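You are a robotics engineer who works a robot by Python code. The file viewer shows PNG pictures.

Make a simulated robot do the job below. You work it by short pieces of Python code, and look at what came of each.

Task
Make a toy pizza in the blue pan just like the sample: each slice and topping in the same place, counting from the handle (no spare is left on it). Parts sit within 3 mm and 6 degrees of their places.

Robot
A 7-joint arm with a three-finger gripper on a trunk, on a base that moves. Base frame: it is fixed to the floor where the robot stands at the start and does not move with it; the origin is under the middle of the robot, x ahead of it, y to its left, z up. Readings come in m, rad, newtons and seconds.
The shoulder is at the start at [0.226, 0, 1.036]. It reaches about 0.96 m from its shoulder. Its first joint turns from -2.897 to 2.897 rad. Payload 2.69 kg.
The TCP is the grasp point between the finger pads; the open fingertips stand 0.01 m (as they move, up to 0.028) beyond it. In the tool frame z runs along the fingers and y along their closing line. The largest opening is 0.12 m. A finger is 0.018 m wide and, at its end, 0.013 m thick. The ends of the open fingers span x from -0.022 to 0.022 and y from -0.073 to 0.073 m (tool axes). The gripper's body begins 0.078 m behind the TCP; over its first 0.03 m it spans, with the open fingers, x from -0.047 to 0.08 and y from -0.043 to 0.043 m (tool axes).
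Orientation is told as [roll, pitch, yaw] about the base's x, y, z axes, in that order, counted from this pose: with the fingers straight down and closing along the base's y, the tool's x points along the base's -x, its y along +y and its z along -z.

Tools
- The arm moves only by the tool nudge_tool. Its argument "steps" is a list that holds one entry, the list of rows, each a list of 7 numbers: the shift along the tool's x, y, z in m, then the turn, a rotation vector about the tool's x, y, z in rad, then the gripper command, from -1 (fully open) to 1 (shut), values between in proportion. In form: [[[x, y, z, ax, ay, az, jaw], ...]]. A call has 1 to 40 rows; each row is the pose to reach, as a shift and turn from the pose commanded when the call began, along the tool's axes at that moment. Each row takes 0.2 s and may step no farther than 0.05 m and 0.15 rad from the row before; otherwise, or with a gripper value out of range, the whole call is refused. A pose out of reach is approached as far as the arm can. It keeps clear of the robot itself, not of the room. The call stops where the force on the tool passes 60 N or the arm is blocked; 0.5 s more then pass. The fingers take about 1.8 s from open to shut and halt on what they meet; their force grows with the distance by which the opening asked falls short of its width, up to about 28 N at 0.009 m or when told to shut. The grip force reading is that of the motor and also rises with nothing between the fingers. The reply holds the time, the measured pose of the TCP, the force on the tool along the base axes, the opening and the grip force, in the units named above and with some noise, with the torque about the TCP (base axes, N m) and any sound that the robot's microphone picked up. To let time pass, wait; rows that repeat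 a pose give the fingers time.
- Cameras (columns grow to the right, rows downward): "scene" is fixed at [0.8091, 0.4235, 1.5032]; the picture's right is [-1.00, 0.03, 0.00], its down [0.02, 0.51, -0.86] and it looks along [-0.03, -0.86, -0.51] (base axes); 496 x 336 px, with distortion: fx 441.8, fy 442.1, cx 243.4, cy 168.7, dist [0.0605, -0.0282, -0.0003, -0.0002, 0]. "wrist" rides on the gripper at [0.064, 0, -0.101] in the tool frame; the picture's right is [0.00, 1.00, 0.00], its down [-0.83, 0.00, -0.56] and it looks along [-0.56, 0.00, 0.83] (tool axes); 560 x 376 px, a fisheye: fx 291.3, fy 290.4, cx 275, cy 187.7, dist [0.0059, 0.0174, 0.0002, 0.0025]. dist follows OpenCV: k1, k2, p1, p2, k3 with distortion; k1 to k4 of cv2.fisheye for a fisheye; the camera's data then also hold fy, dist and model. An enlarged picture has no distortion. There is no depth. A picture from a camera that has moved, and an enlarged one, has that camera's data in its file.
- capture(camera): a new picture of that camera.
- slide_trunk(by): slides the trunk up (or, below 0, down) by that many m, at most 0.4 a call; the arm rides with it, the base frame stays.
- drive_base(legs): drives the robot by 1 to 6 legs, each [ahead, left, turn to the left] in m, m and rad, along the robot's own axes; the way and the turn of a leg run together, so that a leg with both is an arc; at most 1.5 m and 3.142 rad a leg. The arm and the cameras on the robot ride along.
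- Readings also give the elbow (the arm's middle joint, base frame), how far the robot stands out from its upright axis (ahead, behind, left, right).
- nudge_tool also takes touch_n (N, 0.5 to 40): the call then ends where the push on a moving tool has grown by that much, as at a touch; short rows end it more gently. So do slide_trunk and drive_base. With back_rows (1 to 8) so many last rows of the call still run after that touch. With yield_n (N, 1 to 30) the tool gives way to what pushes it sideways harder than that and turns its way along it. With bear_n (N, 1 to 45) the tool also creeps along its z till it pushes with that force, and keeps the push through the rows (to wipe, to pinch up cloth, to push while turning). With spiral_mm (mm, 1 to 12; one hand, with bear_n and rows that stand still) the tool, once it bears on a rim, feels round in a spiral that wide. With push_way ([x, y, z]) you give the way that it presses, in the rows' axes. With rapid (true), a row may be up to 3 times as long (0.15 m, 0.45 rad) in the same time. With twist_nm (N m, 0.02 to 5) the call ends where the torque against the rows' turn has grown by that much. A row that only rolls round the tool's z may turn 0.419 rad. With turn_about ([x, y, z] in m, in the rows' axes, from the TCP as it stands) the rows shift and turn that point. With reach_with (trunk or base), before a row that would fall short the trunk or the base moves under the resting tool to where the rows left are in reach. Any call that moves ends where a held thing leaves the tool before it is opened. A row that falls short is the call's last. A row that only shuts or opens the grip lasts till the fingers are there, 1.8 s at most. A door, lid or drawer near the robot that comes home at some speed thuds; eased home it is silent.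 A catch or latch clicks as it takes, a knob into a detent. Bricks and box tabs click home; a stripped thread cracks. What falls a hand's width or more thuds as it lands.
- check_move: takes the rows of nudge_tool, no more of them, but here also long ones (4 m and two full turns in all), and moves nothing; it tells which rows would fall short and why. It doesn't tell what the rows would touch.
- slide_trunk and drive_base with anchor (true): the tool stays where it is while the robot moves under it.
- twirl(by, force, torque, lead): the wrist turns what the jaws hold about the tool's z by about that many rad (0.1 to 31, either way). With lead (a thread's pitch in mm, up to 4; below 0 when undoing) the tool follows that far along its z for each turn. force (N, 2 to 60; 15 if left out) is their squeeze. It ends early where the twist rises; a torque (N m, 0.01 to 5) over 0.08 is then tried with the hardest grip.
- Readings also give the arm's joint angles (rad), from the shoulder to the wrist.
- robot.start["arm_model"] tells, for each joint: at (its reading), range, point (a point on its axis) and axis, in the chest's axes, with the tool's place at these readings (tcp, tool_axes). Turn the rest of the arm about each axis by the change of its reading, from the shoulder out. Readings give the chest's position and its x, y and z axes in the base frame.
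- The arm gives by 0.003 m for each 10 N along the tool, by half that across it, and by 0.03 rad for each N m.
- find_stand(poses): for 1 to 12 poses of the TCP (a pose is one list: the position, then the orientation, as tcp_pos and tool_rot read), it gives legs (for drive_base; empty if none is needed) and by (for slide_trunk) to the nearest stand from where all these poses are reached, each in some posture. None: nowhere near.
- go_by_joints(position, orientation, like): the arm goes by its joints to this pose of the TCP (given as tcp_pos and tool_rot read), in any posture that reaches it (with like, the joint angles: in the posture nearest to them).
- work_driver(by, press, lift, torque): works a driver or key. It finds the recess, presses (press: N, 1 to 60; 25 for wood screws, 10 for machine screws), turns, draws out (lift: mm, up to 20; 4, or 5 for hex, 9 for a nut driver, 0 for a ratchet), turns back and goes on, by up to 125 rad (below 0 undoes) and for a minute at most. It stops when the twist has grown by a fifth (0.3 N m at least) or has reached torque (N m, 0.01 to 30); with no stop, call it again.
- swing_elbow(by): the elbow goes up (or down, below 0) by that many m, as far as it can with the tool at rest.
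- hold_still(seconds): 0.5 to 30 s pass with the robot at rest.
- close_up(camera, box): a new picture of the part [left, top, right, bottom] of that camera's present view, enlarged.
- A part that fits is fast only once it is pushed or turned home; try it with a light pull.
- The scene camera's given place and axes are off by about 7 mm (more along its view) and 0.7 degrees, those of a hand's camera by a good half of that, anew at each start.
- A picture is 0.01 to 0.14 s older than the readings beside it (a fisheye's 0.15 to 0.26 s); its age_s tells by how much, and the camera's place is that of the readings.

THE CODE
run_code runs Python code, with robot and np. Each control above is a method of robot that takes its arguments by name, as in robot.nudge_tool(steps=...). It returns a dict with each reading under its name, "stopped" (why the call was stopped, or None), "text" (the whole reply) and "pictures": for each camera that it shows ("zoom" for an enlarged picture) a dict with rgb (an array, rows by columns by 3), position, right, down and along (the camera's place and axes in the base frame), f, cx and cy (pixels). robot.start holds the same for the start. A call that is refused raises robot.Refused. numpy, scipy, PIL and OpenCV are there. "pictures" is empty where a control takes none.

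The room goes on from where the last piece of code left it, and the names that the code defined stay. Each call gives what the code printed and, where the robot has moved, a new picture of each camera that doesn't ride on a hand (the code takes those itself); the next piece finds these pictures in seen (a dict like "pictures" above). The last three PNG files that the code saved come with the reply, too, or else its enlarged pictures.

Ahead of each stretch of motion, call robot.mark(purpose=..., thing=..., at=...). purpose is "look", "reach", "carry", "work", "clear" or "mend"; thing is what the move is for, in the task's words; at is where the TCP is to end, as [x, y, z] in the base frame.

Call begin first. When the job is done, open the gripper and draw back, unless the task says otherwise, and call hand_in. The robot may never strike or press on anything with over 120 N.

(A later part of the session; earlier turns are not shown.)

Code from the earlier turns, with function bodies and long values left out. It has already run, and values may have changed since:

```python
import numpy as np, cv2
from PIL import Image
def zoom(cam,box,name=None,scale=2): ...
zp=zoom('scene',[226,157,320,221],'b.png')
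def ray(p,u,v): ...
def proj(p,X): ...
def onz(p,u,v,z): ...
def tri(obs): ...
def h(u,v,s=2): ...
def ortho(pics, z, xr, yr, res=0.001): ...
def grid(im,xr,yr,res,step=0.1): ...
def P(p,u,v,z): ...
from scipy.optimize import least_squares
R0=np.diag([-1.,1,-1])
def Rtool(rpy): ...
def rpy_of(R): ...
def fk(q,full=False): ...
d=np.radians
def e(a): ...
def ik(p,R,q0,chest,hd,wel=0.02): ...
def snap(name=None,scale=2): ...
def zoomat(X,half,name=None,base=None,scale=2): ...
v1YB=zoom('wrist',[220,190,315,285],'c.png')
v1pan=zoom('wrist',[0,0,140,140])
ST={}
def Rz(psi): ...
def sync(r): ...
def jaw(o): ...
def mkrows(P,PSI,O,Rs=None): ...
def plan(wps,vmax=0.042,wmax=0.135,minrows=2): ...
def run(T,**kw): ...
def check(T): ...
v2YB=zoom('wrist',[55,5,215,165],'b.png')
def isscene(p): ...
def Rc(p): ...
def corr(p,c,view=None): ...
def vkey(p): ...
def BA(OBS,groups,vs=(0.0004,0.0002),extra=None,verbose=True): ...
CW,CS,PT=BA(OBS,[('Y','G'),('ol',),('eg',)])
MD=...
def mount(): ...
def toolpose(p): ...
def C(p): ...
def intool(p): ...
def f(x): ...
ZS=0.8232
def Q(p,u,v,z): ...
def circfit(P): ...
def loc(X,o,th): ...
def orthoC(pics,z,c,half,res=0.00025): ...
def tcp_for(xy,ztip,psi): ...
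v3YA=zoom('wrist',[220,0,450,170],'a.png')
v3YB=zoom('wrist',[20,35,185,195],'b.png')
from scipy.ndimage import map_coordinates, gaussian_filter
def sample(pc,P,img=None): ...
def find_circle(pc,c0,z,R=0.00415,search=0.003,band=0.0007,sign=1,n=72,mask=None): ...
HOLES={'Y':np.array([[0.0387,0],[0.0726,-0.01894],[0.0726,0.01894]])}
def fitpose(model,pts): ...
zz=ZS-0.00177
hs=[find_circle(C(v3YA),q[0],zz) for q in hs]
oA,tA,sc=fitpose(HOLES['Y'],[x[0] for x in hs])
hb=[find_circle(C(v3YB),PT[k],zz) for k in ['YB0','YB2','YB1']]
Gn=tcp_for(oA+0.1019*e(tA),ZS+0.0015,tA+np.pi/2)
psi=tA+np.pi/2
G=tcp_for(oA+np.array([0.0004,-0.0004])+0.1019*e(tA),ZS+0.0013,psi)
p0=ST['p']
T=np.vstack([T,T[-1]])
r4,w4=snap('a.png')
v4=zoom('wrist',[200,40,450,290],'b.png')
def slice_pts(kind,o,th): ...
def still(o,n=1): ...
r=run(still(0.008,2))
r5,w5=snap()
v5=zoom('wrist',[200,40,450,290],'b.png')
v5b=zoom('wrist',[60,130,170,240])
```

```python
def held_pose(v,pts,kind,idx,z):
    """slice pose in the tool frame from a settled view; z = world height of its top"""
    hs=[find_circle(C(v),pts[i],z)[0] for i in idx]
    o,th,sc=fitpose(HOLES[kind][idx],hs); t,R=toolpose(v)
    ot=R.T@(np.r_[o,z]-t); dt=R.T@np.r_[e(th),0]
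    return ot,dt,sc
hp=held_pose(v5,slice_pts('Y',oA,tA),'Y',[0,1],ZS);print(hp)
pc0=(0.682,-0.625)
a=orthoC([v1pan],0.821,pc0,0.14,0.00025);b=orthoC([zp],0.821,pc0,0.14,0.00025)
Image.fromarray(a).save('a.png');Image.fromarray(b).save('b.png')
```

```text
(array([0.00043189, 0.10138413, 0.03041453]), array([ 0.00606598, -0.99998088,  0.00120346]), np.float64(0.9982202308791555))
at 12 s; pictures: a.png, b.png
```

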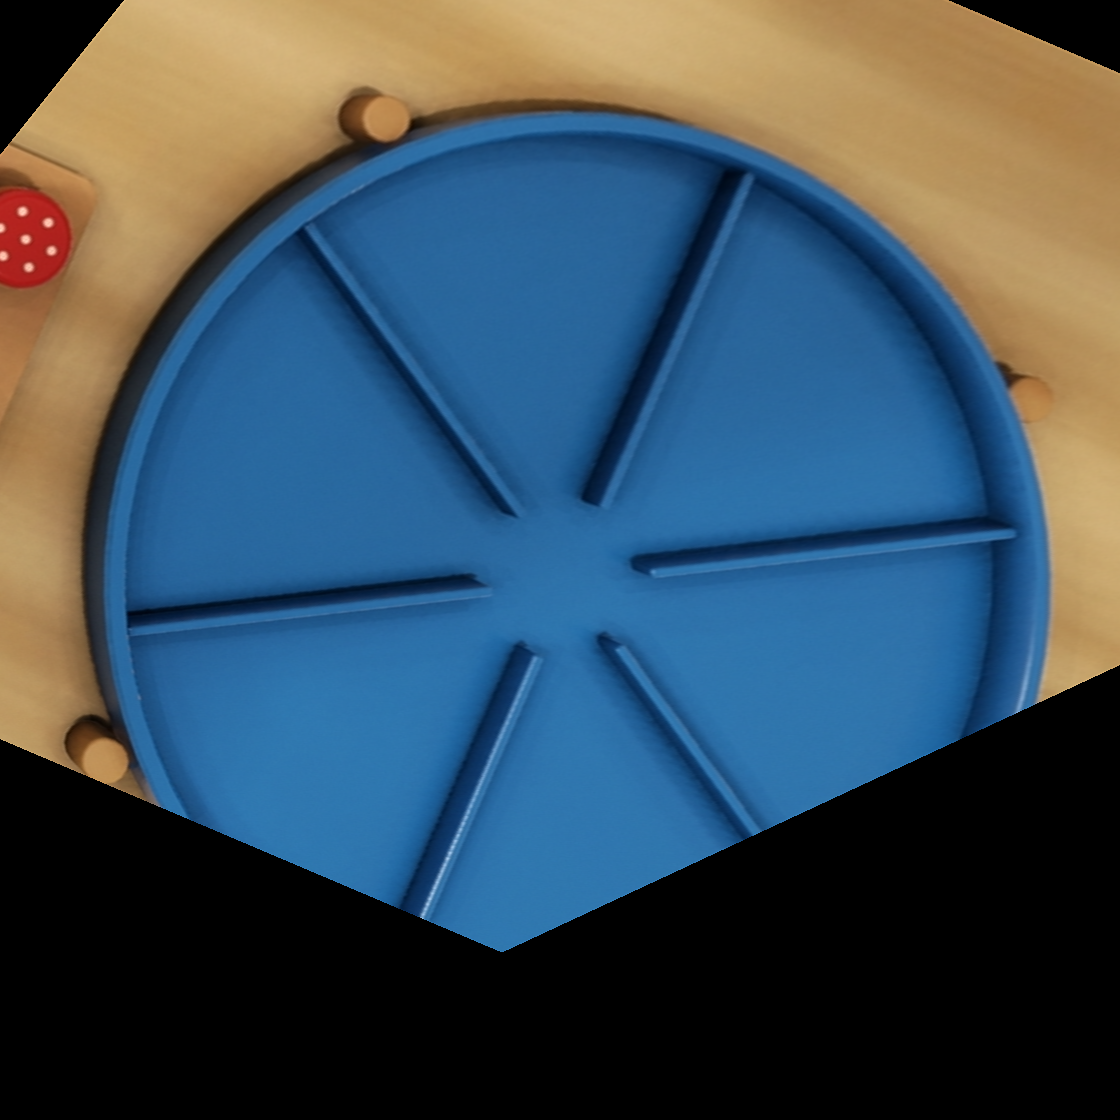

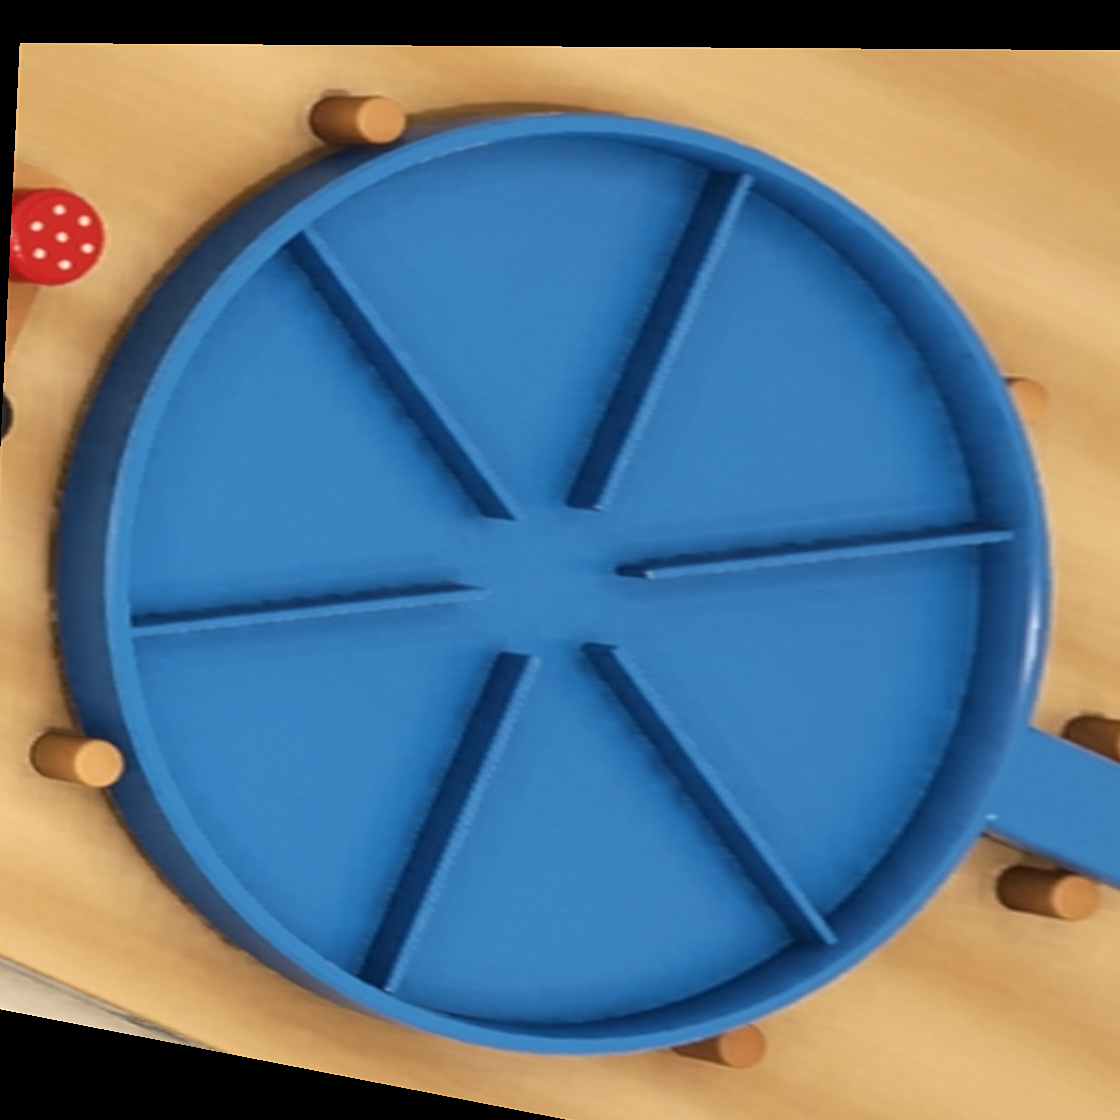

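```python
PAN=dict(c=np.array([0.67625,-0.628]),phi=d(-113.6))
def place_pose(hp,c,th,ztop,out=0.0004):
    """tool pose that puts the held slice's origin at c (+out radially) with heading th; ztop = slice top"""
    ot,dt=hp[0],hp[1]
    a0=np.arctan2(*(R0@dt)[1::-1])   # heading of the slice at psi=0
    psi=th-a0; psi=ST['psi']+((psi-ST['psi']+np.pi)%(2*np.pi)-np.pi)
    return np.r_[c+out*e(th),ztop]-Rz(psi)@ot,psi
Pp,psi=place_pose(hp,PAN['c'],PAN['phi'],ZS+0.003);print(Pp,np.degrees(psi))
robot.mark(purpose='carry',thing='yellow slice',at=list(map(float,Pp)))
p0=ST['p'].copy();s0=ST['psi']
T=plan([(p0+[-0.003,0,0.03],s0-0.02,0.008),(np.r_[(p0+(Pp-p0)*0.3)[:2],0.905],s0+(psi-s0)*0.3,0.008),(np.r_[(p0+(Pp-p0)*0.9)[:2],0.895],s0+(psi-s0)*0.93,0.008),(Pp+[0,0,0.016],psi,0.008)],vmax=0.035)
print(len(T),check(T))
r=run(T)
def settle():
    r=robot.hold_still(seconds=0.5);ST['r']=r;return r
r=settle()
r6,w6=snap('a.png');MD.append((r['tcp_pos'],r['tool_rot'],w6))
print(toolpose(w6)[0]-ST['p'],rpy_of(toolpose(w6)[1]),psi,r['ft_force'])
v6=zoom('wrist',[200,40,450,290],'b.png')
```

```text
[ 0.63646193 -0.72168619  0.85661453] -23.252442725138305
15 every row is in reach
t 15.0 tcp [0.6331, -0.7227, 0.8738] err mm [-3.4 -1.   1.2] rot [-0.002, -0.001, -0.409] (-0.406) F [-0.4, -0.5, 0.2] open 0.016 grip 17.9 stop None
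   q [-0.243, 1.806, 1.543, 1.918, 1.34, 1.517, 1.473] elbow [0.7779, -0.3899, 1.1206] trunk [-0.613, 0.0] []
[-0.00239639 -0.00153748  0.00132217] [-1.57510392e-03 -2.29730686e-04 -4.05852884e-01] -0.40583168468506625 [0.1, 0.8, -0.1]
at 15 s; pictures: scene, a.png, b.png
```

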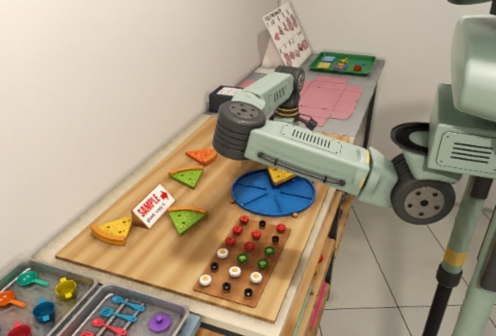

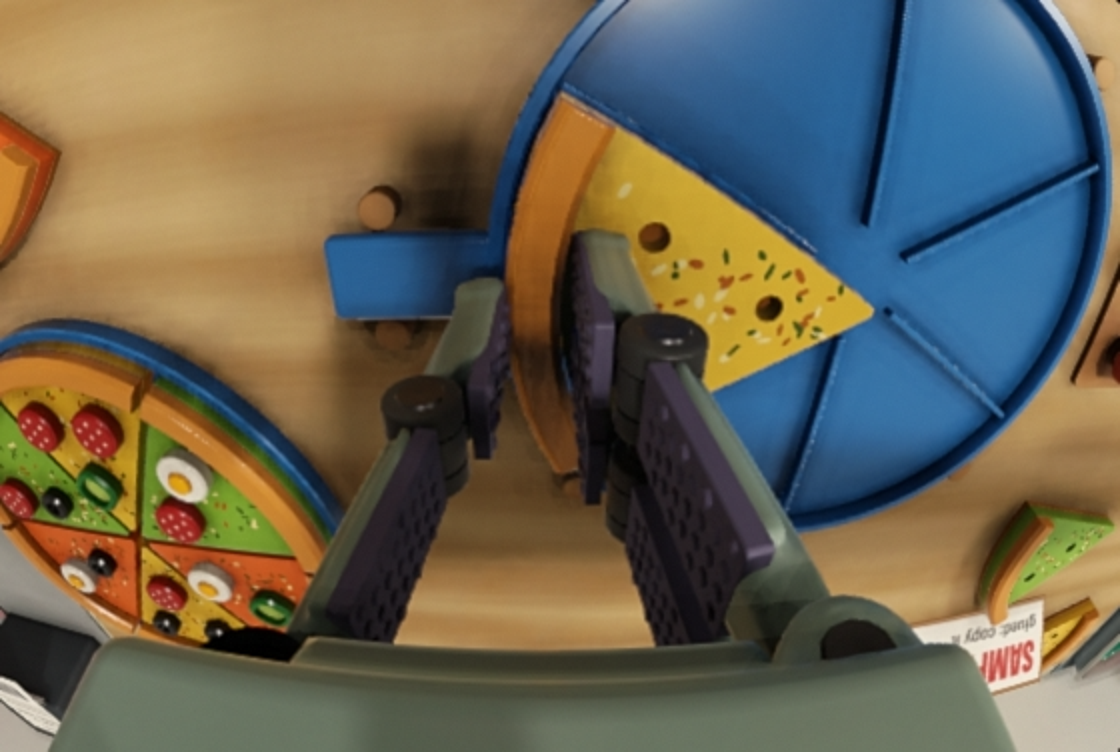

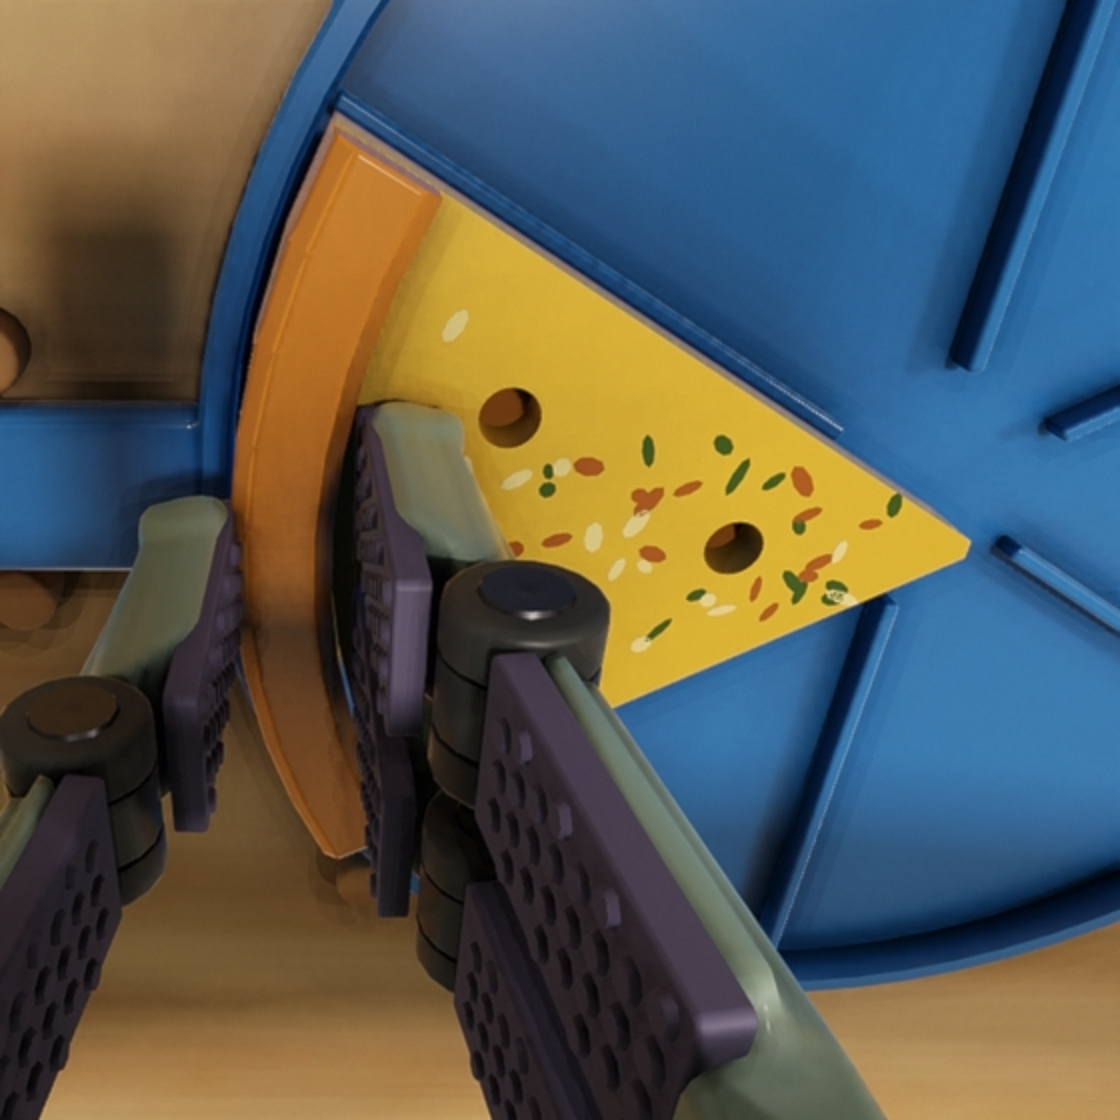

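```python
v6a=zoom('wrist',[380,20,560,200]);v6b=zoom('wrist',[380,110,540,270]);v6c=zoom('wrist',[230,0,420,150])
v6s=zoom('wrist',[0,165,170,335],'c.png')
pc0=PAN['c']
a=orthoC([w6,v6,v6b,v6a],0.821,pc0,0.125,0.00022)
Image.fromarray(a).save('a.png')
a=orthoC([w6,v6,v6b,v6a],0.821,pc0,0.035,0.0000625)
Image.fromarray(a).save('b.png')
```

```text
at 15 s; pictures: c.png, a.png, b.png
```

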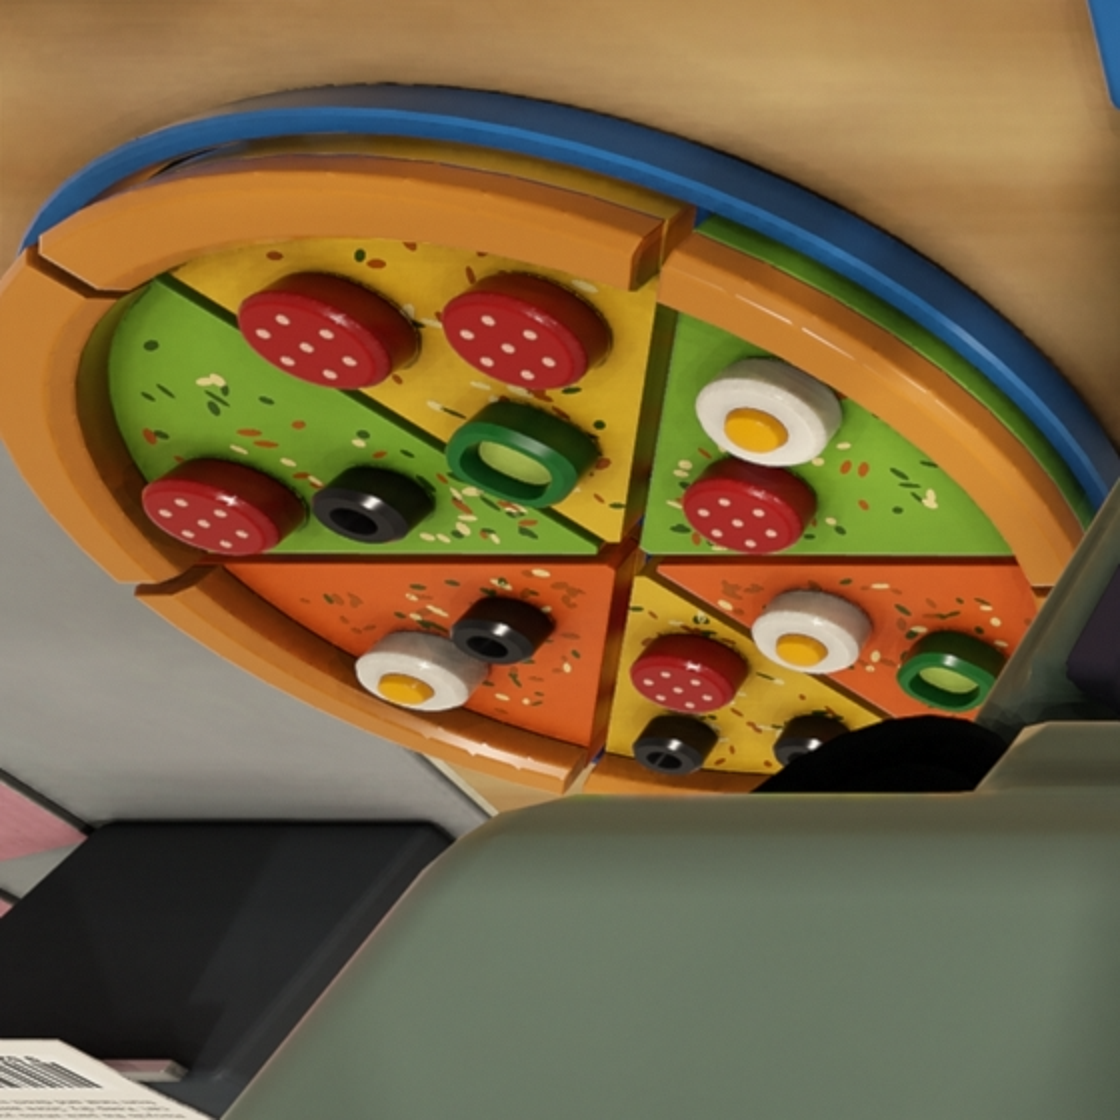

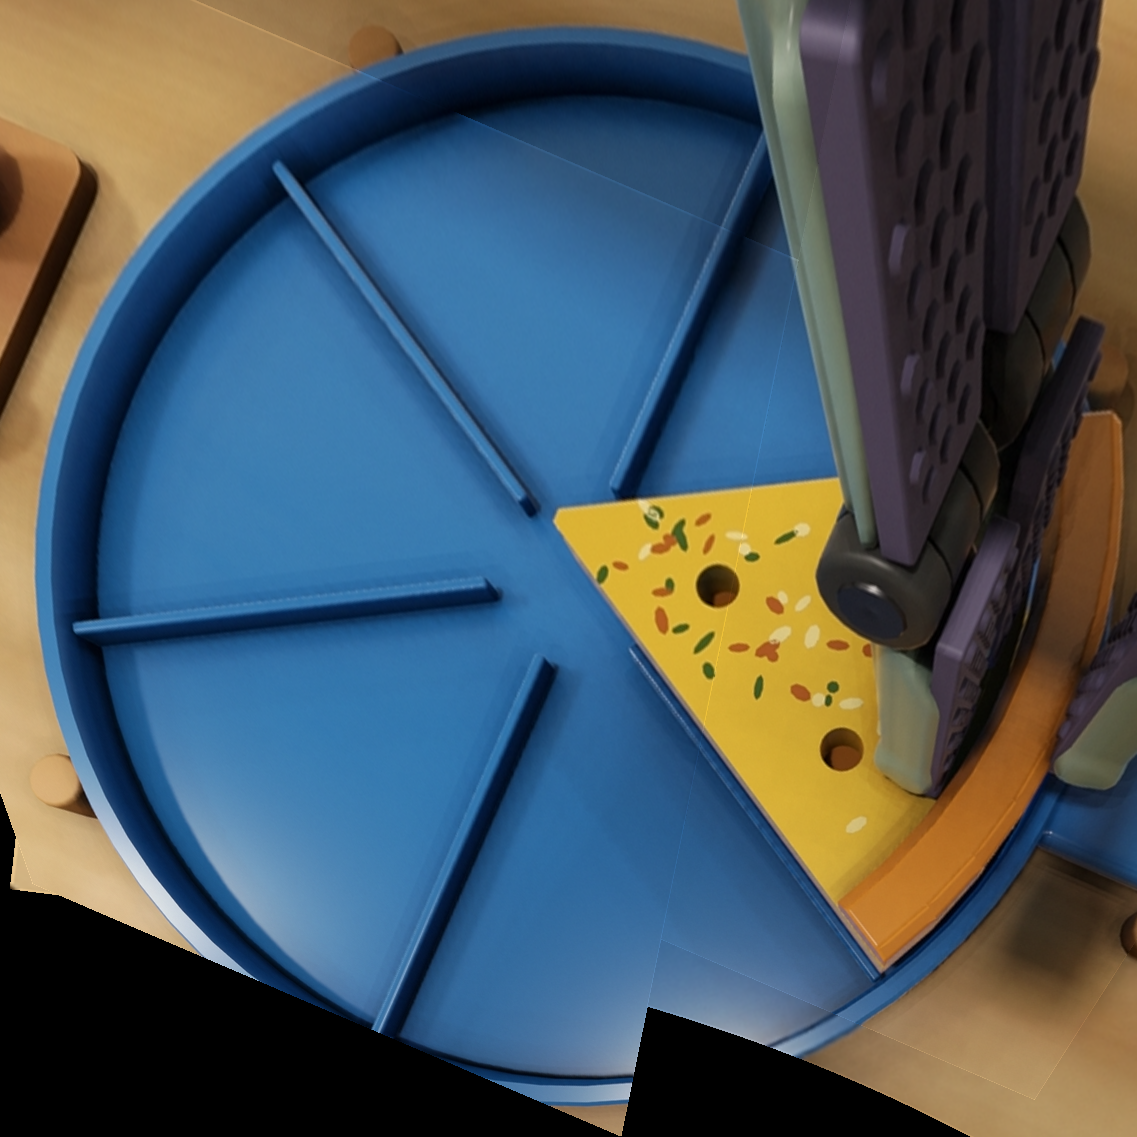

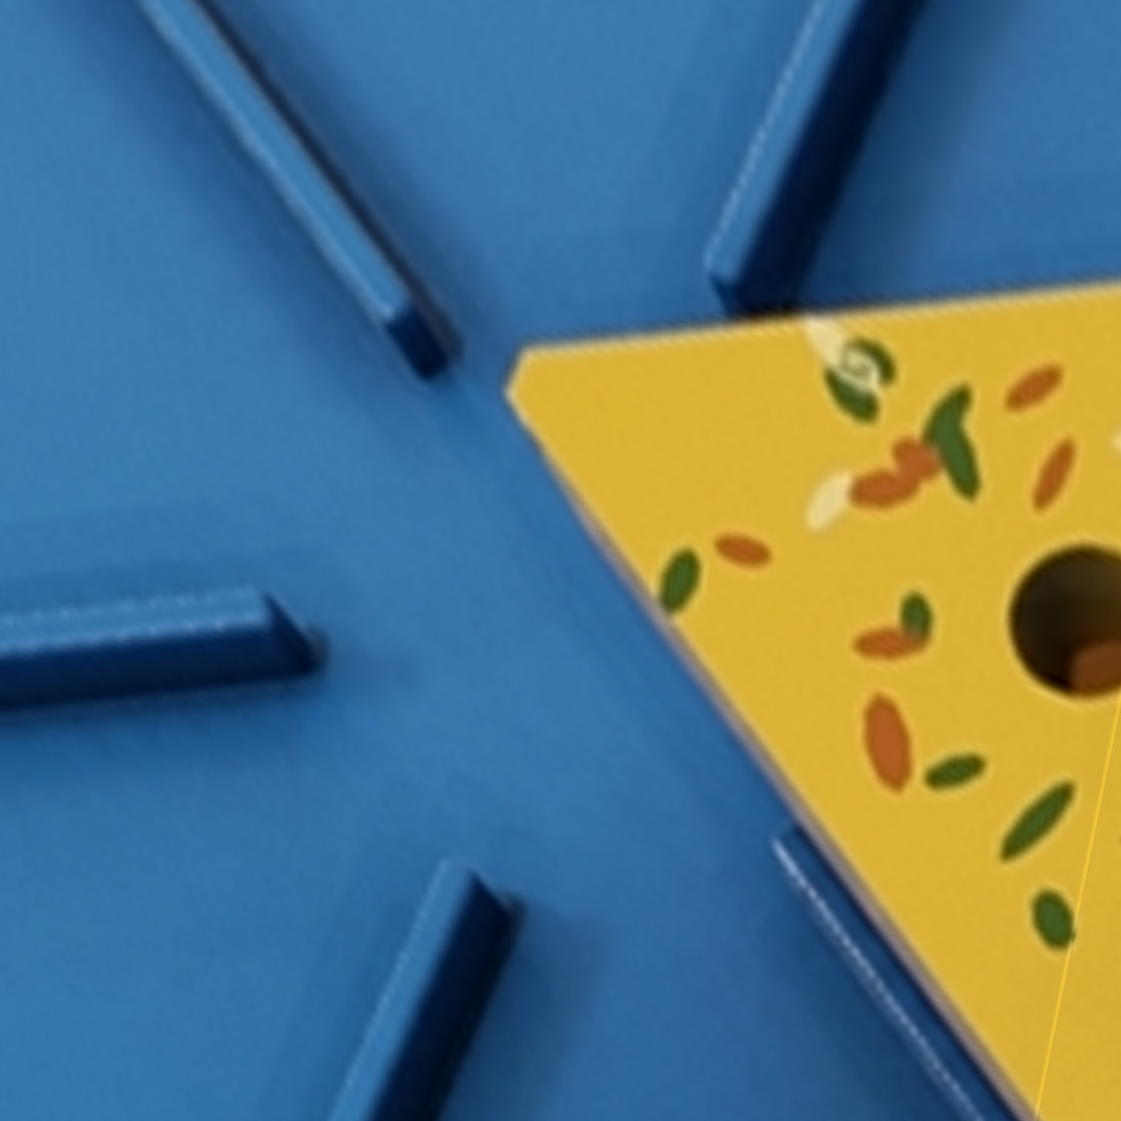

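```python
def rib_edges(v,c,phi,z,ribs=range(6),rr=np.arange(0.026,0.104,0.003),win=0.002):
    pc=C(v);out=[];H,W=v['rgb'].shape[:2]
    for k in ribs:
        a=phi+d(30+60*k);t=e(a);n=e(a+np.pi/2)
        side=(pc['position'][:2]-c)@n
        if abs(side)<0.03: continue
        sg=np.sign(side)
        for r_ in rr:
            s=np.arange(-win,win,0.00004)+0.001
            P=c+r_*t+np.outer(s*sg,n);P=np.c_[P,np.full(len(s),z)]
            uv=proj(pc,P)
            if uv.min()<3 or uv[:,0].max()>W-4 or uv[:,1].max()>H-4: continue
            I=sum(sample(pc,P+np.r_[t*dd,0]) for dd in (-0.0008,-0.0004,0,0.0004,0.0008))/5
            if (I[:,2]<I[:,0]*1.5).any(): continue
            g=-gaussian_filter(I[:,2],3,order=1,mode='nearest');j=g.argmax()
            if g[j]<1.0 or j<3 or j>len(s)-4: continue
            out.append((v,k,sg,uv[j]))
    return out
def fit_pan(E,x0,fixz=None):
    rays=[(C(v)['position'],ray(C(v),*uv)) for v,k,sg,uv in E]
    def f(x):
        res=[]
        for (v,k,sg,uv),(o,dr) in zip(E,rays):
            P=(o+dr*(x[3]-o[2])/dr[2])[:2];res.append(((P-x[:2])@e(x[2]+d(120+60*k))-sg*x[4])*1e3)
        res.append((x[4]-0.00095)/0.0001*0.3)
        if fixz: res.append((x[3]-fixz)*1e5)
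        return np.array(res)
    s=least_squares(f,x0,x_scale=1e-3,loss='soft_l1',f_scale=0.15)
    for key in sorted({(vkey(v),k) for v,k,_,_ in E}):
        m=[i for i,(v,k,_,_) in enumerate(E) if (vkey(v),k)==key];print(key[0][0],key[1],len(m),s.fun[m].mean().round(2),s.fun[m].std().round(2))
    return s.x
c0=np.array([0.6762,-0.6290])
E6=sum([rib_edges(v,c0,PAN['phi'],0.820) for v in (v6a,v6b,v6)],[]);E1=rib_edges(v1pan,c0,PAN['phi'],0.820)
x=fit_pan(E6+E1,[*c0,PAN['phi'],0.82,0.001]);print(x,np.degrees(x[2]))
x6=fit_pan(E6,[*c0,PAN['phi'],0.82,0.001],fixz=x[3]);print(x6,np.degrees(x6[2]))
```

```text
0.5754 1 71 -0.02 0.13
0.5754 3 46 -0.31 0.1
0.5754 4 46 0.1 0.09
0.8041 0 26 -0.06 0.05
0.8041 1 26 0.05 0.04
0.8041 2 26 0.11 0.04
0.8041 3 26 0.04 0.05
0.8041 4 22 0.02 0.09
0.8041 5 17 -0.12 0.04
[ 6.76085923e-01 -6.28966983e-01 -1.98328664e+00  8.19565756e-01
  1.05883872e-03] -113.6339541462184
0.5754 1 71 -0.01 0.11
0.5754 3 46 -0.0 0.08
0.5754 4 46 -0.04 0.1
[ 6.76383169e-01 -6.29301154e-01 -1.98222615e+00  8.19565757e-01
  9.50000000e-04] -113.57319216189656
at 15 s; pictures: none, as the robot has not moved
```

```python
PAN=dict(c=np.array([0.6763,-0.6292]),phi=d(-113.6))
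def resync(w):
    t,R=toolpose(w);ps=rpy_of(R)[2];ST['p']=t.copy();ST['psi']=ST['psi']+((ps-ST['psi']+np.pi)%(2*np.pi)-np.pi);ST['R']=Rz(ST['psi'])
resync(w6)
ZP=0.8260
Pp,psi=place_pose(hp,PAN['c'],PAN['phi'],ZP);print(Pp,Pp-ST['p'],psi-ST['psi'])
robot.mark(purpose='carry',thing='yellow slice',at=list(map(float,Pp)))
T=np.array([[*(Pp+[0,0,dz]),psi,0.008] for dz in (0.0135,0.010,0.007,0.004,0.001,-0.002)])
r=run(T,touch_n=4)
r=settle();print(r['ft_force'],r['wrist_torque'])
r7,w7=snap();MD.append((r['tcp_pos'],r['tool_rot'],w7))
print(toolpose(w7)[0]-Pp,rpy_of(toolpose(w7)[1]),psi)
v7=zoom('wrist',[200,40,450,290],'b.png')
```

```text
[ 0.63651193 -0.72288619  0.85641453] [ 0.00244639  0.00033748 -0.01752217] 2.1198983780390535e-05
t 16.9 tcp [0.6373, -0.7215, 0.8648] err mm [ 0.8  1.4 10.4] rot [-0.002, -0.001, -0.407] (-0.406) F [0.2, 0.5, 1.5] open 0.016 grip 17.7 stop stopped in row 5: the force on the tool changed by as much as was asked; the commanded pose now lies on the row's line, as far along as the tool got
   q [-0.246, 1.794, 1.56, 1.922, 1.358, 1.504, 1.477] elbow [0.7799, -0.3879, 1.1153] trunk [-0.612, 0.001] []
[0.2, -0.5, 0.7] [-0.02, 0.0, 0.02]
[0.00115352 0.00140134 0.00718635] [ 3.93304208e-04  2.93025017e-04 -4.07012780e-01] -0.40583168468506625
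at 17 s; pictures: scene, b.png
```

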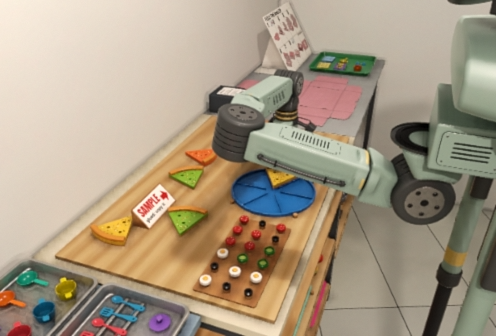

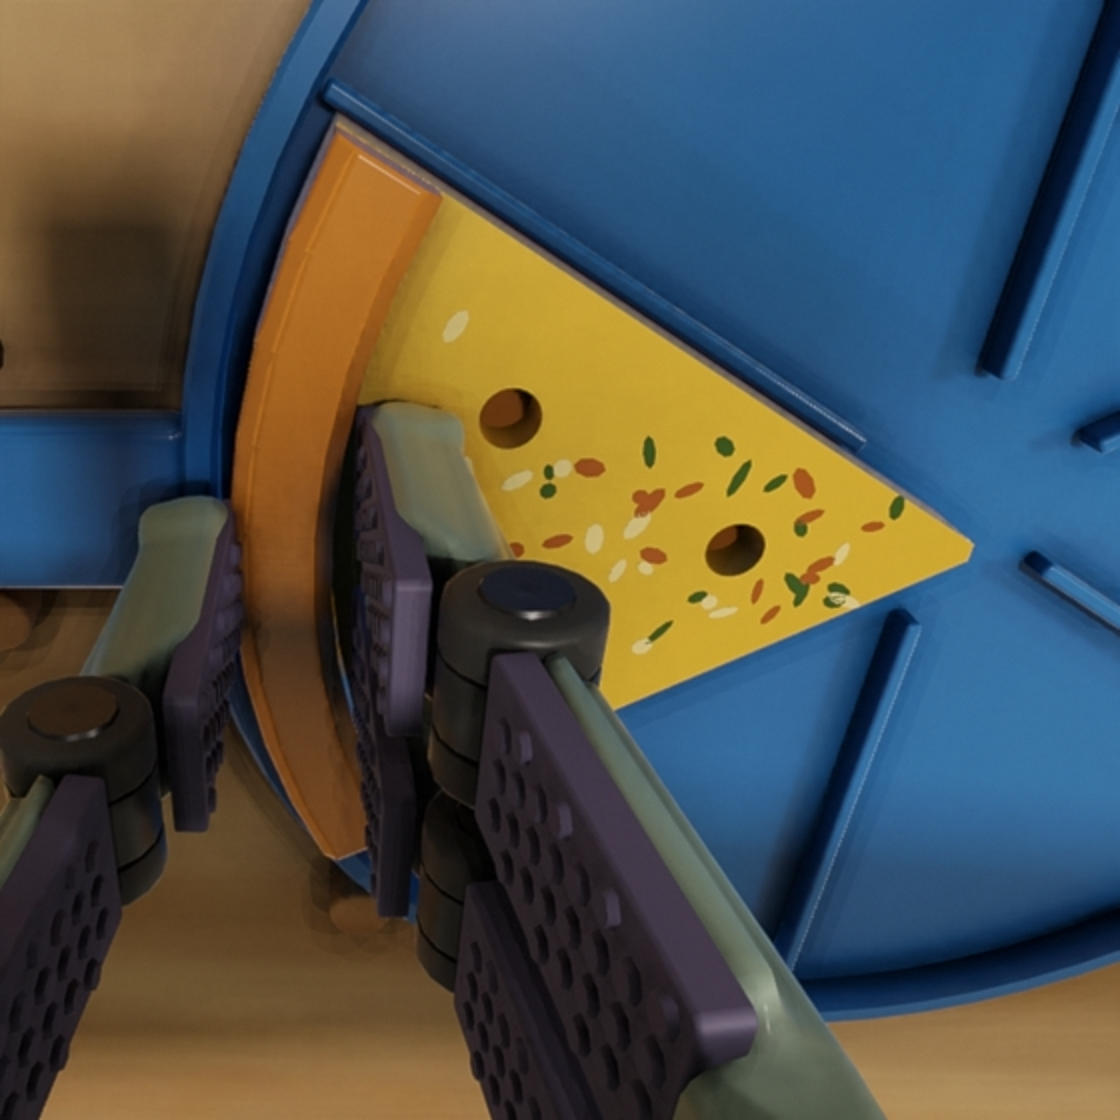

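```python
resync(w7)
robot.mark(purpose='carry',thing='yellow slice',at=list(map(float,Pp)))
T=np.array([[*(Pp+[0,0,dz]),psi,0.008] for dz in (0.0075,0.006,0.004,0.002,0.0,-0.002)])
r=run(T,touch_n=5)
r=settle();print(r['ft_force'],r['wrist_torque'])
r8,w8=snap();MD.append((r['tcp_pos'],r['tool_rot'],w8))
print(toolpose(w8)[0]-Pp,rpy_of(toolpose(w8)[1]),psi)
v8=zoom('wrist',[200,40,450,290],'b.png')
```

```text
t 19.4 tcp [0.6374, -0.7222, 0.857] err mm [0.9 0.7 2.6] rot [-0.002, -0.001, -0.407] (-0.406) F [0.1, -0.3, 0.2] open 0.016 grip 18.4 stop stopped in row 6: the force on the tool changed by as much as was asked; the commanded pose now lies on the row's line, as far along as the tool got
   q [-0.241, 1.787, 1.569, 1.92, 1.367, 1.497, 1.475] elbow [0.7808, -0.3896, 1.1116] trunk [-0.613, 0.001] []
[0.2, 0.1, 1.0] [-0.02, 0.07, 0.01]
[-0.00055435  0.00118348  0.00228645] [-9.79878266e-04  3.14484892e-04 -4.05123948e-01] -0.40583168468506625
at 20 s; pictures: scene, b.png
```

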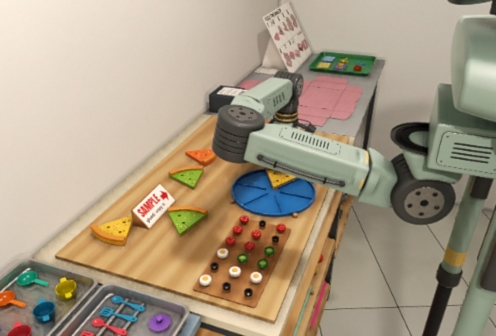

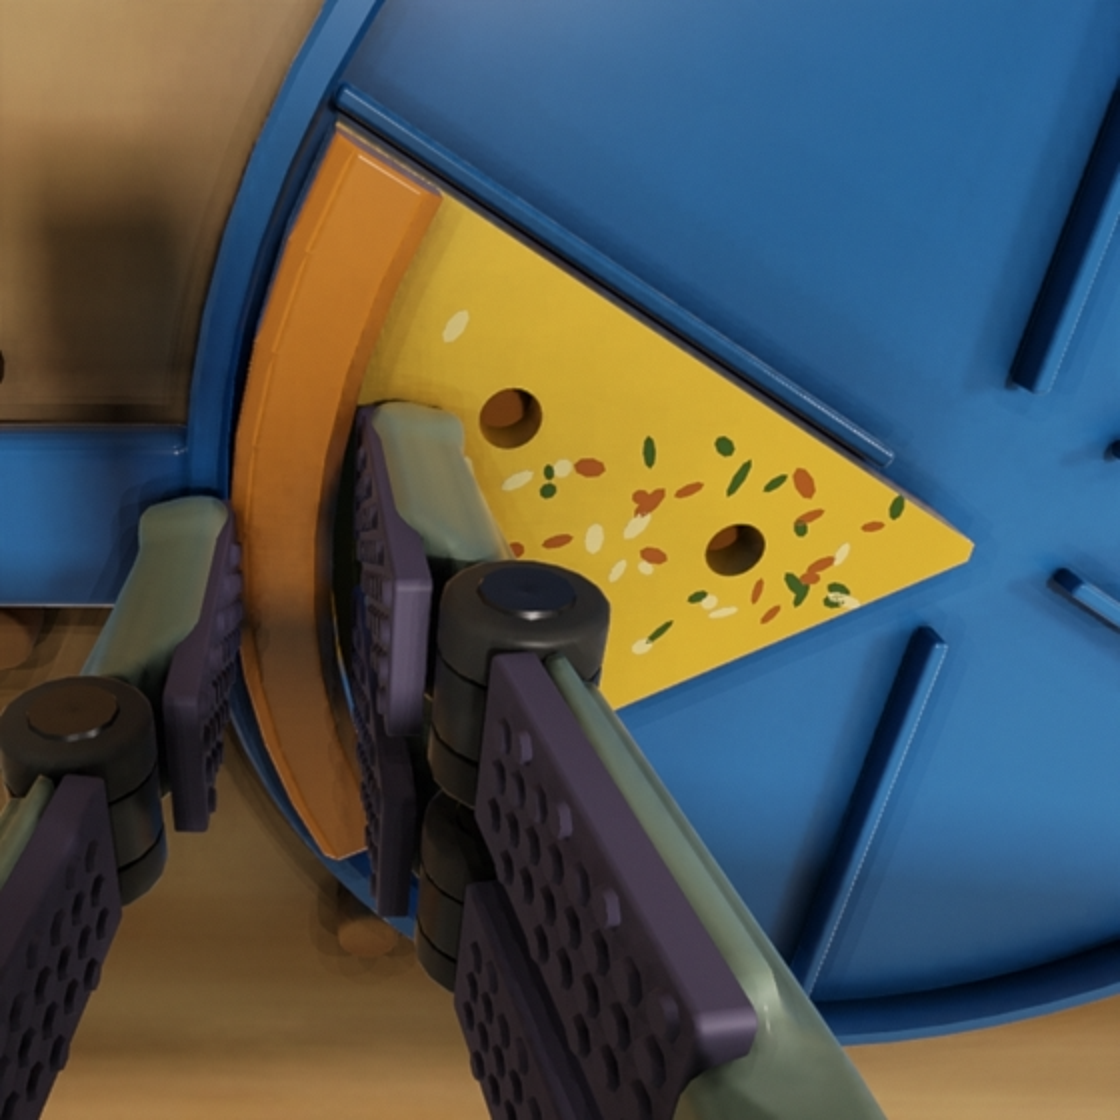

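```python
v8a=zoom('wrist',[380,20,560,200]);v8b=zoom('wrist',[380,110,540,270])
for vs in ([v6],[v7],[v8],[v8,v8a,v8b]):
    E=sum([rib_edges(v,PAN['c'],PAN['phi'],0.8196) for v in vs],[])
    x=fit_pan(E,[*PAN['c'],PAN['phi'],0.82,0.001],fixz=0.8196);print(x[:2],np.degrees(x[2]))
for t,ro,p in MD: 
    tp,R=toolpose(p);print(((tp-t)*1000).round(1),((rpy_of(R)-ro)*1000).round(1))
t,R=toolpose(w8);o=t+R@hp[0];dd=R@hp[1];print(o,np.degrees(np.arctan2(dd[1],dd[0])))
pts=slice_pts('Y',o[:2],np.arctan2(dd[1],dd[0]))
for z in (0.826,0.828,0.830):
    hs=[find_circle(C(v8),q,z) for q in pts[:2]];print(z,fitpose(HOLES['Y'][:2],[x[0] for x in hs]),[round(x[1],5) for x in hs])
```

```text
0.5754 1 25 -0.02 0.13
0.5754 3 1 -0.0 0.0
0.5754 4 14 -0.03 0.03
[ 0.67649804 -0.62936919] -113.53886021380204
0.579 1 24 -0.02 0.11
0.579 4 11 -0.04 0.01
[ 0.67166843 -0.62548675] -113.6743283543311
0.5773 1 12 -0.0 0.02
0.5773 4 8 -0.0 0.0
[ 0.67185104 -0.62527085] -113.61883094659142
0.5773 1 37 -0.07 0.49
0.5773 3 46 0.0 0.11
0.5773 4 35 0.09 0.52
[ 0.67689568 -0.62748848] -113.61623121127461
[ 0.6  0.3 -0.4] [-1.  -0.7 -0.2]
[-1. -0.  0.] [-2.4 -0.3  0.7]
[0.1 0.3 0.4] [ 3.4  1.  -0.4]
[-1.4  0.4  0.8] [-1.5 -2.6 -0.2]
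[ 1.3  0.7 -1.4] [-0.9  0.4  1.7]
[ 1.2  0.7 -1.4] [0.8 2.2 1.7]
[ 0.8 -0.6  0. ] [0.4 0.8 1.1]
[ 0.4  0.  -1.2] [ 2.4  1.3 -0. ]
[-1.4  0.5  1.7] [1.  1.3 1.9]
[ 0.67549887 -0.62837869  0.82818726] -113.55945346762009
0.826 (array([ 0.67701752, -0.62807662]), np.float64(-1.9845225208476152), np.float64(1.020894357745308)) [np.float64(0.00419), np.float64(0.00419)]
0.828 (array([ 0.67597206, -0.62832481]), np.float64(-1.9846097531333502), np.float64(1.0060282364025994)) [np.float64(0.00413), np.float64(0.00413)]
0.83 (array([ 0.67492382, -0.62856919]), np.float64(-1.9846271798865365), np.float64(0.9912013100829192)) [np.float64(0.00407), np.float64(0.00407)]
at 20 s; pictures: 072_zoom.png, 073_zoom.png
```

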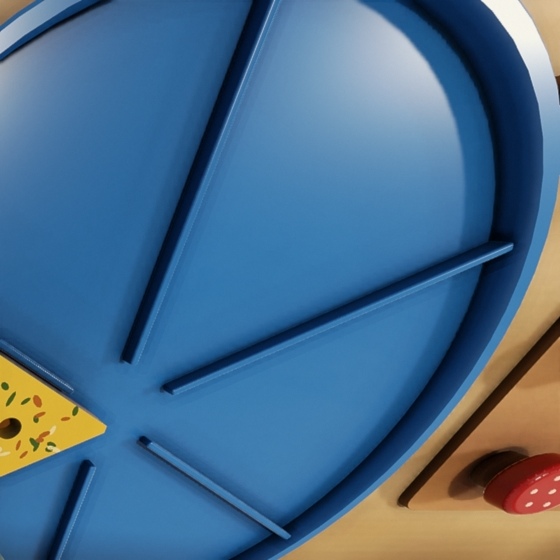

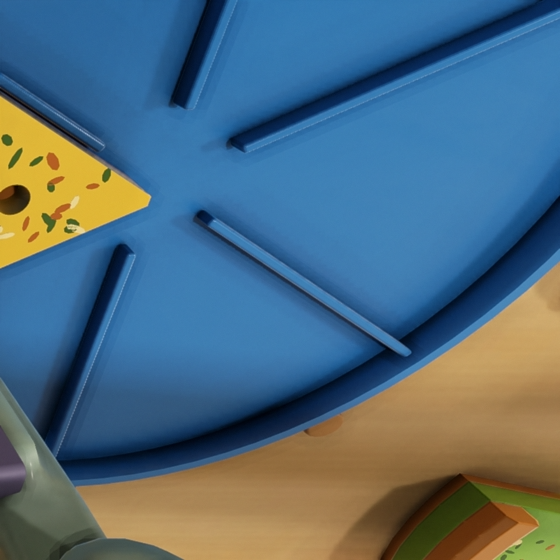

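```python
ims=[orthoC([v],0.8196,PAN['c'],0.035,0.000125) for v in (v6,v7,v8)]
for im in ims:
    cv2.line(im,(280,0),(280,560),(255,255,255),1);cv2.line(im,(0,280),(560,280),(255,255,255),1)
    for k in range(6):
        a=PAN['phi']+d(30+60*k);q=0.0203*e(a);cv2.circle(im,(int(round(280-q[1]/0.000125)),int(round(280-q[0]/0.000125))),3,(255,0,0),1)
Image.fromarray(np.hstack([i[:560,:560] for i in ims])).save('a.png')
v8s=zoom('wrist',[0,165,170,335],'c.png')
for w_ in (w6,w7,w8):
    print([find_circle(C(w_),c_,0.8205,R=0.0055,search=0.005,sign=0)[0].round(4) for c_ in [(0.6285,-0.5145)]], toolpose(w_)[0].round(4))
```

```text
[array([ 0.6278, -0.5197])] [ 0.6341 -0.7232  0.8739]
[array([ 0.6288, -0.5191])] [ 0.6377 -0.7215  0.8636]
[array([ 0.63  , -0.5194])] [ 0.636  -0.7217  0.8587]
at 20 s; pictures: a.png, c.png
```

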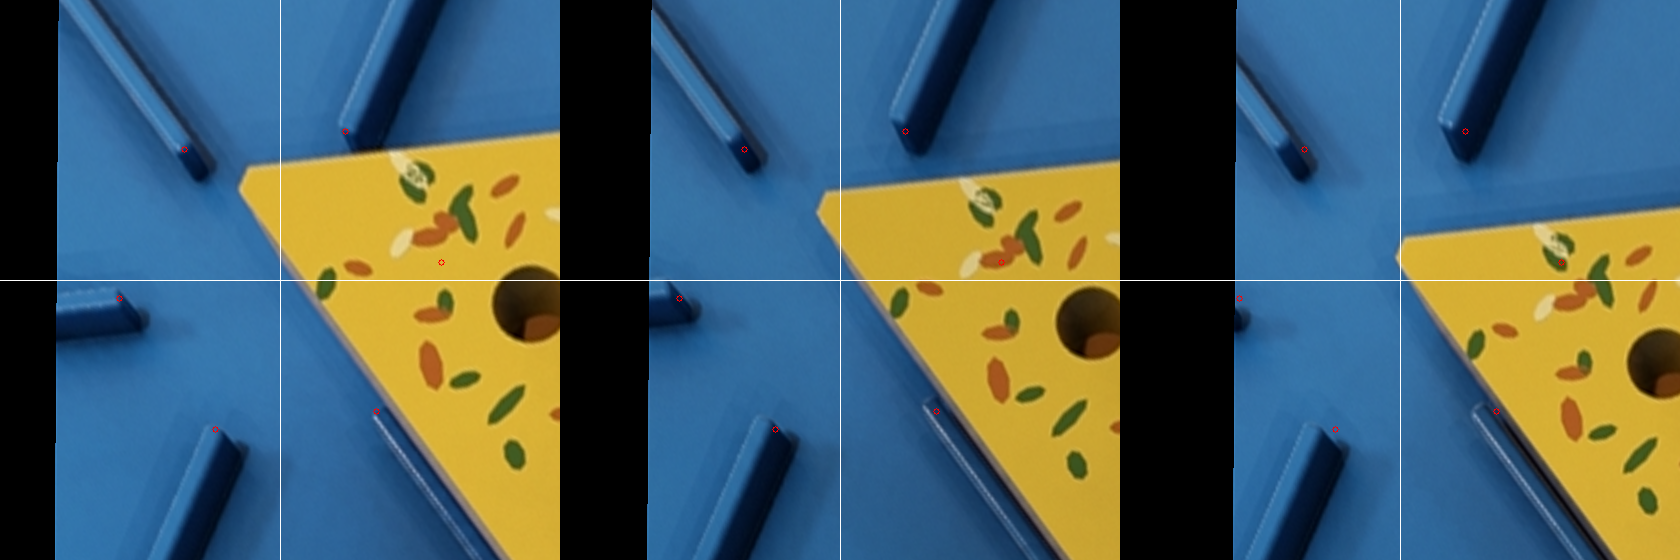

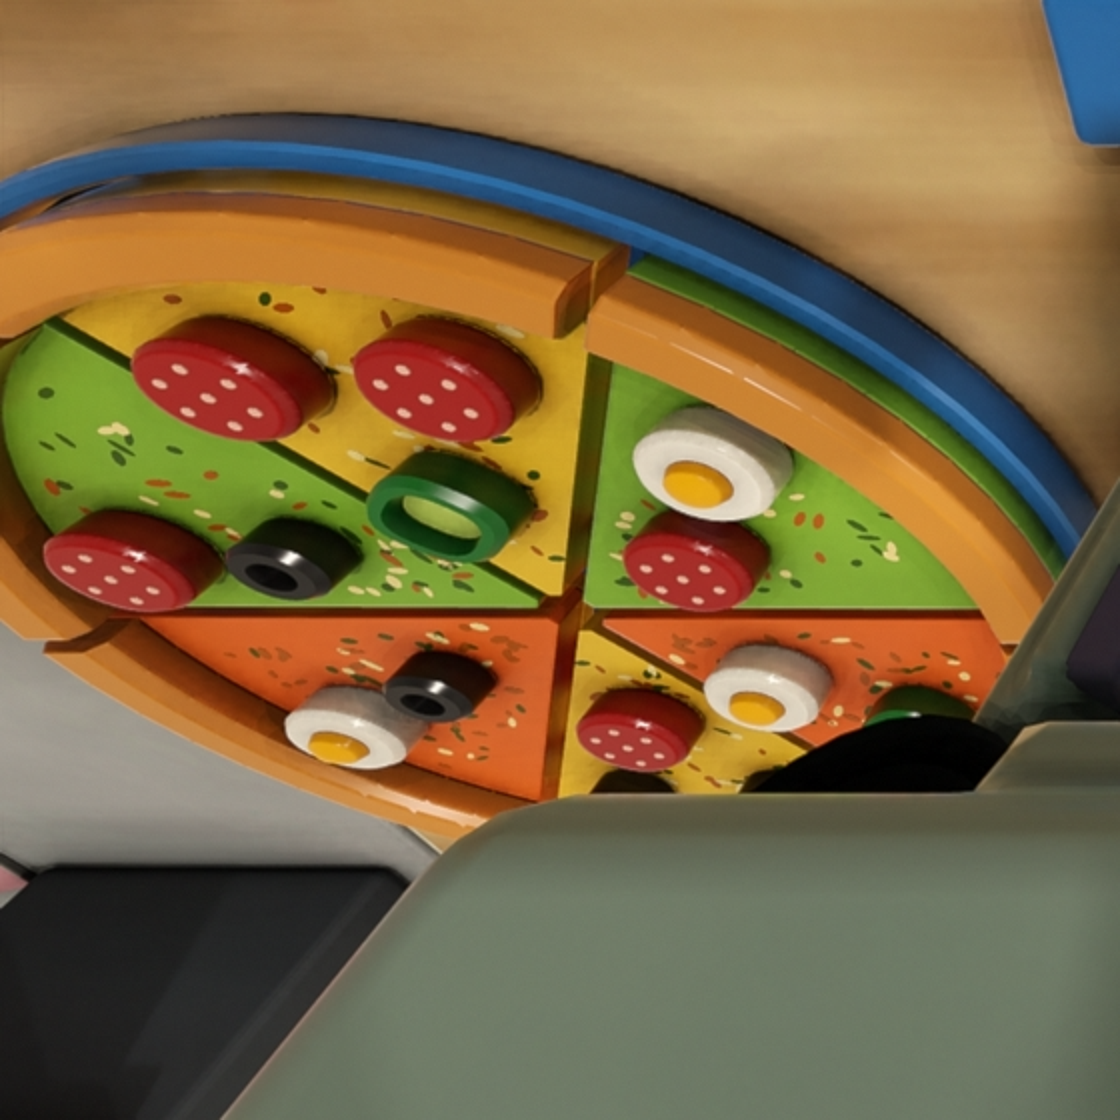

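```python
for a,b in [((306,347),(208,398)),((508,349),(426,399)),((203,523),(110,579)),((738,523),(682,579)),((679,690),(630,748))]:
    A=Q(v6s,*a,0.836);B=Q(v8s,*b,0.836);print(A.round(4),((B-A)*1000).round(1))
def shift(wa,wb,c,z,half=0.025):
    A=orthoC([wa],z,c,half,0.00025).astype(np.float32).sum(2);B=orthoC([wb],z,c,half,0.00025).astype(np.float32).sum(2)
    M=np.eye(2,3,dtype=np.float32)
    try: cc,M=cv2.findTransformECC(A,B,M,cv2.MOTION_TRANSLATION,(3,100,1e-5),None,5)
    except Exception as ex: return None
    return round(cc,3),(-M[1,2]*0.25).round(2),(-M[0,2]*0.25).round(2)
for nm,c,z in [('handle',(0.61,-0.775),0.822),('OB corner',(0.52,-0.865),0.815),('GA',(0.92,-0.53),0.823),('peg',(0.63,-0.515),0.821),('ribs',(0.70,-0.58),0.818)]:
    print(nm,shift(w6,w7,c,z,0.02),shift(w6,w8,c,z,0.02))
Image.fromarray(np.hstack([orthoC([w_],0.8205,(0.61,-0.78),0.04,0.00016) for w_ in (w6,w7,w8)])).save('a.png')
```

```text
[ 0.5984 -0.9489  0.836 ] [0.2 1.6 0. ]
[ 0.6138 -0.9144  0.836 ] [-0.   1.8  0. ]
[ 0.6227 -1.0197  0.836 ] [0.1 1.5 0. ]
[ 0.6685 -0.9134  0.836 ] [0.1 1.4 0. ]
[ 0.7105 -0.9769  0.836 ] [0.5 1.8 0. ]
handle (0.97, np.float32(1.2), np.float32(1.95)) (0.97, np.float32(0.1), np.float32(2.49))
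OB corner (0.528, np.float32(2.22), np.float32(0.99)) (0.607, np.float32(-0.59), np.float32(0.68))
GA (0.992, np.float32(1.75), np.float32(1.44)) (0.985, np.float32(1.75), np.float32(4.06))
peg (0.905, np.float32(-18.44), np.float32(-8.72)) (0.948, np.float32(-37.3), np.float32(-14.53))
ribs (0.829, np.float32(2.19), np.float32(1.38)) (0.95, np.float32(3.44), np.float32(4.37))
at 20 s; pictures: a.png
```

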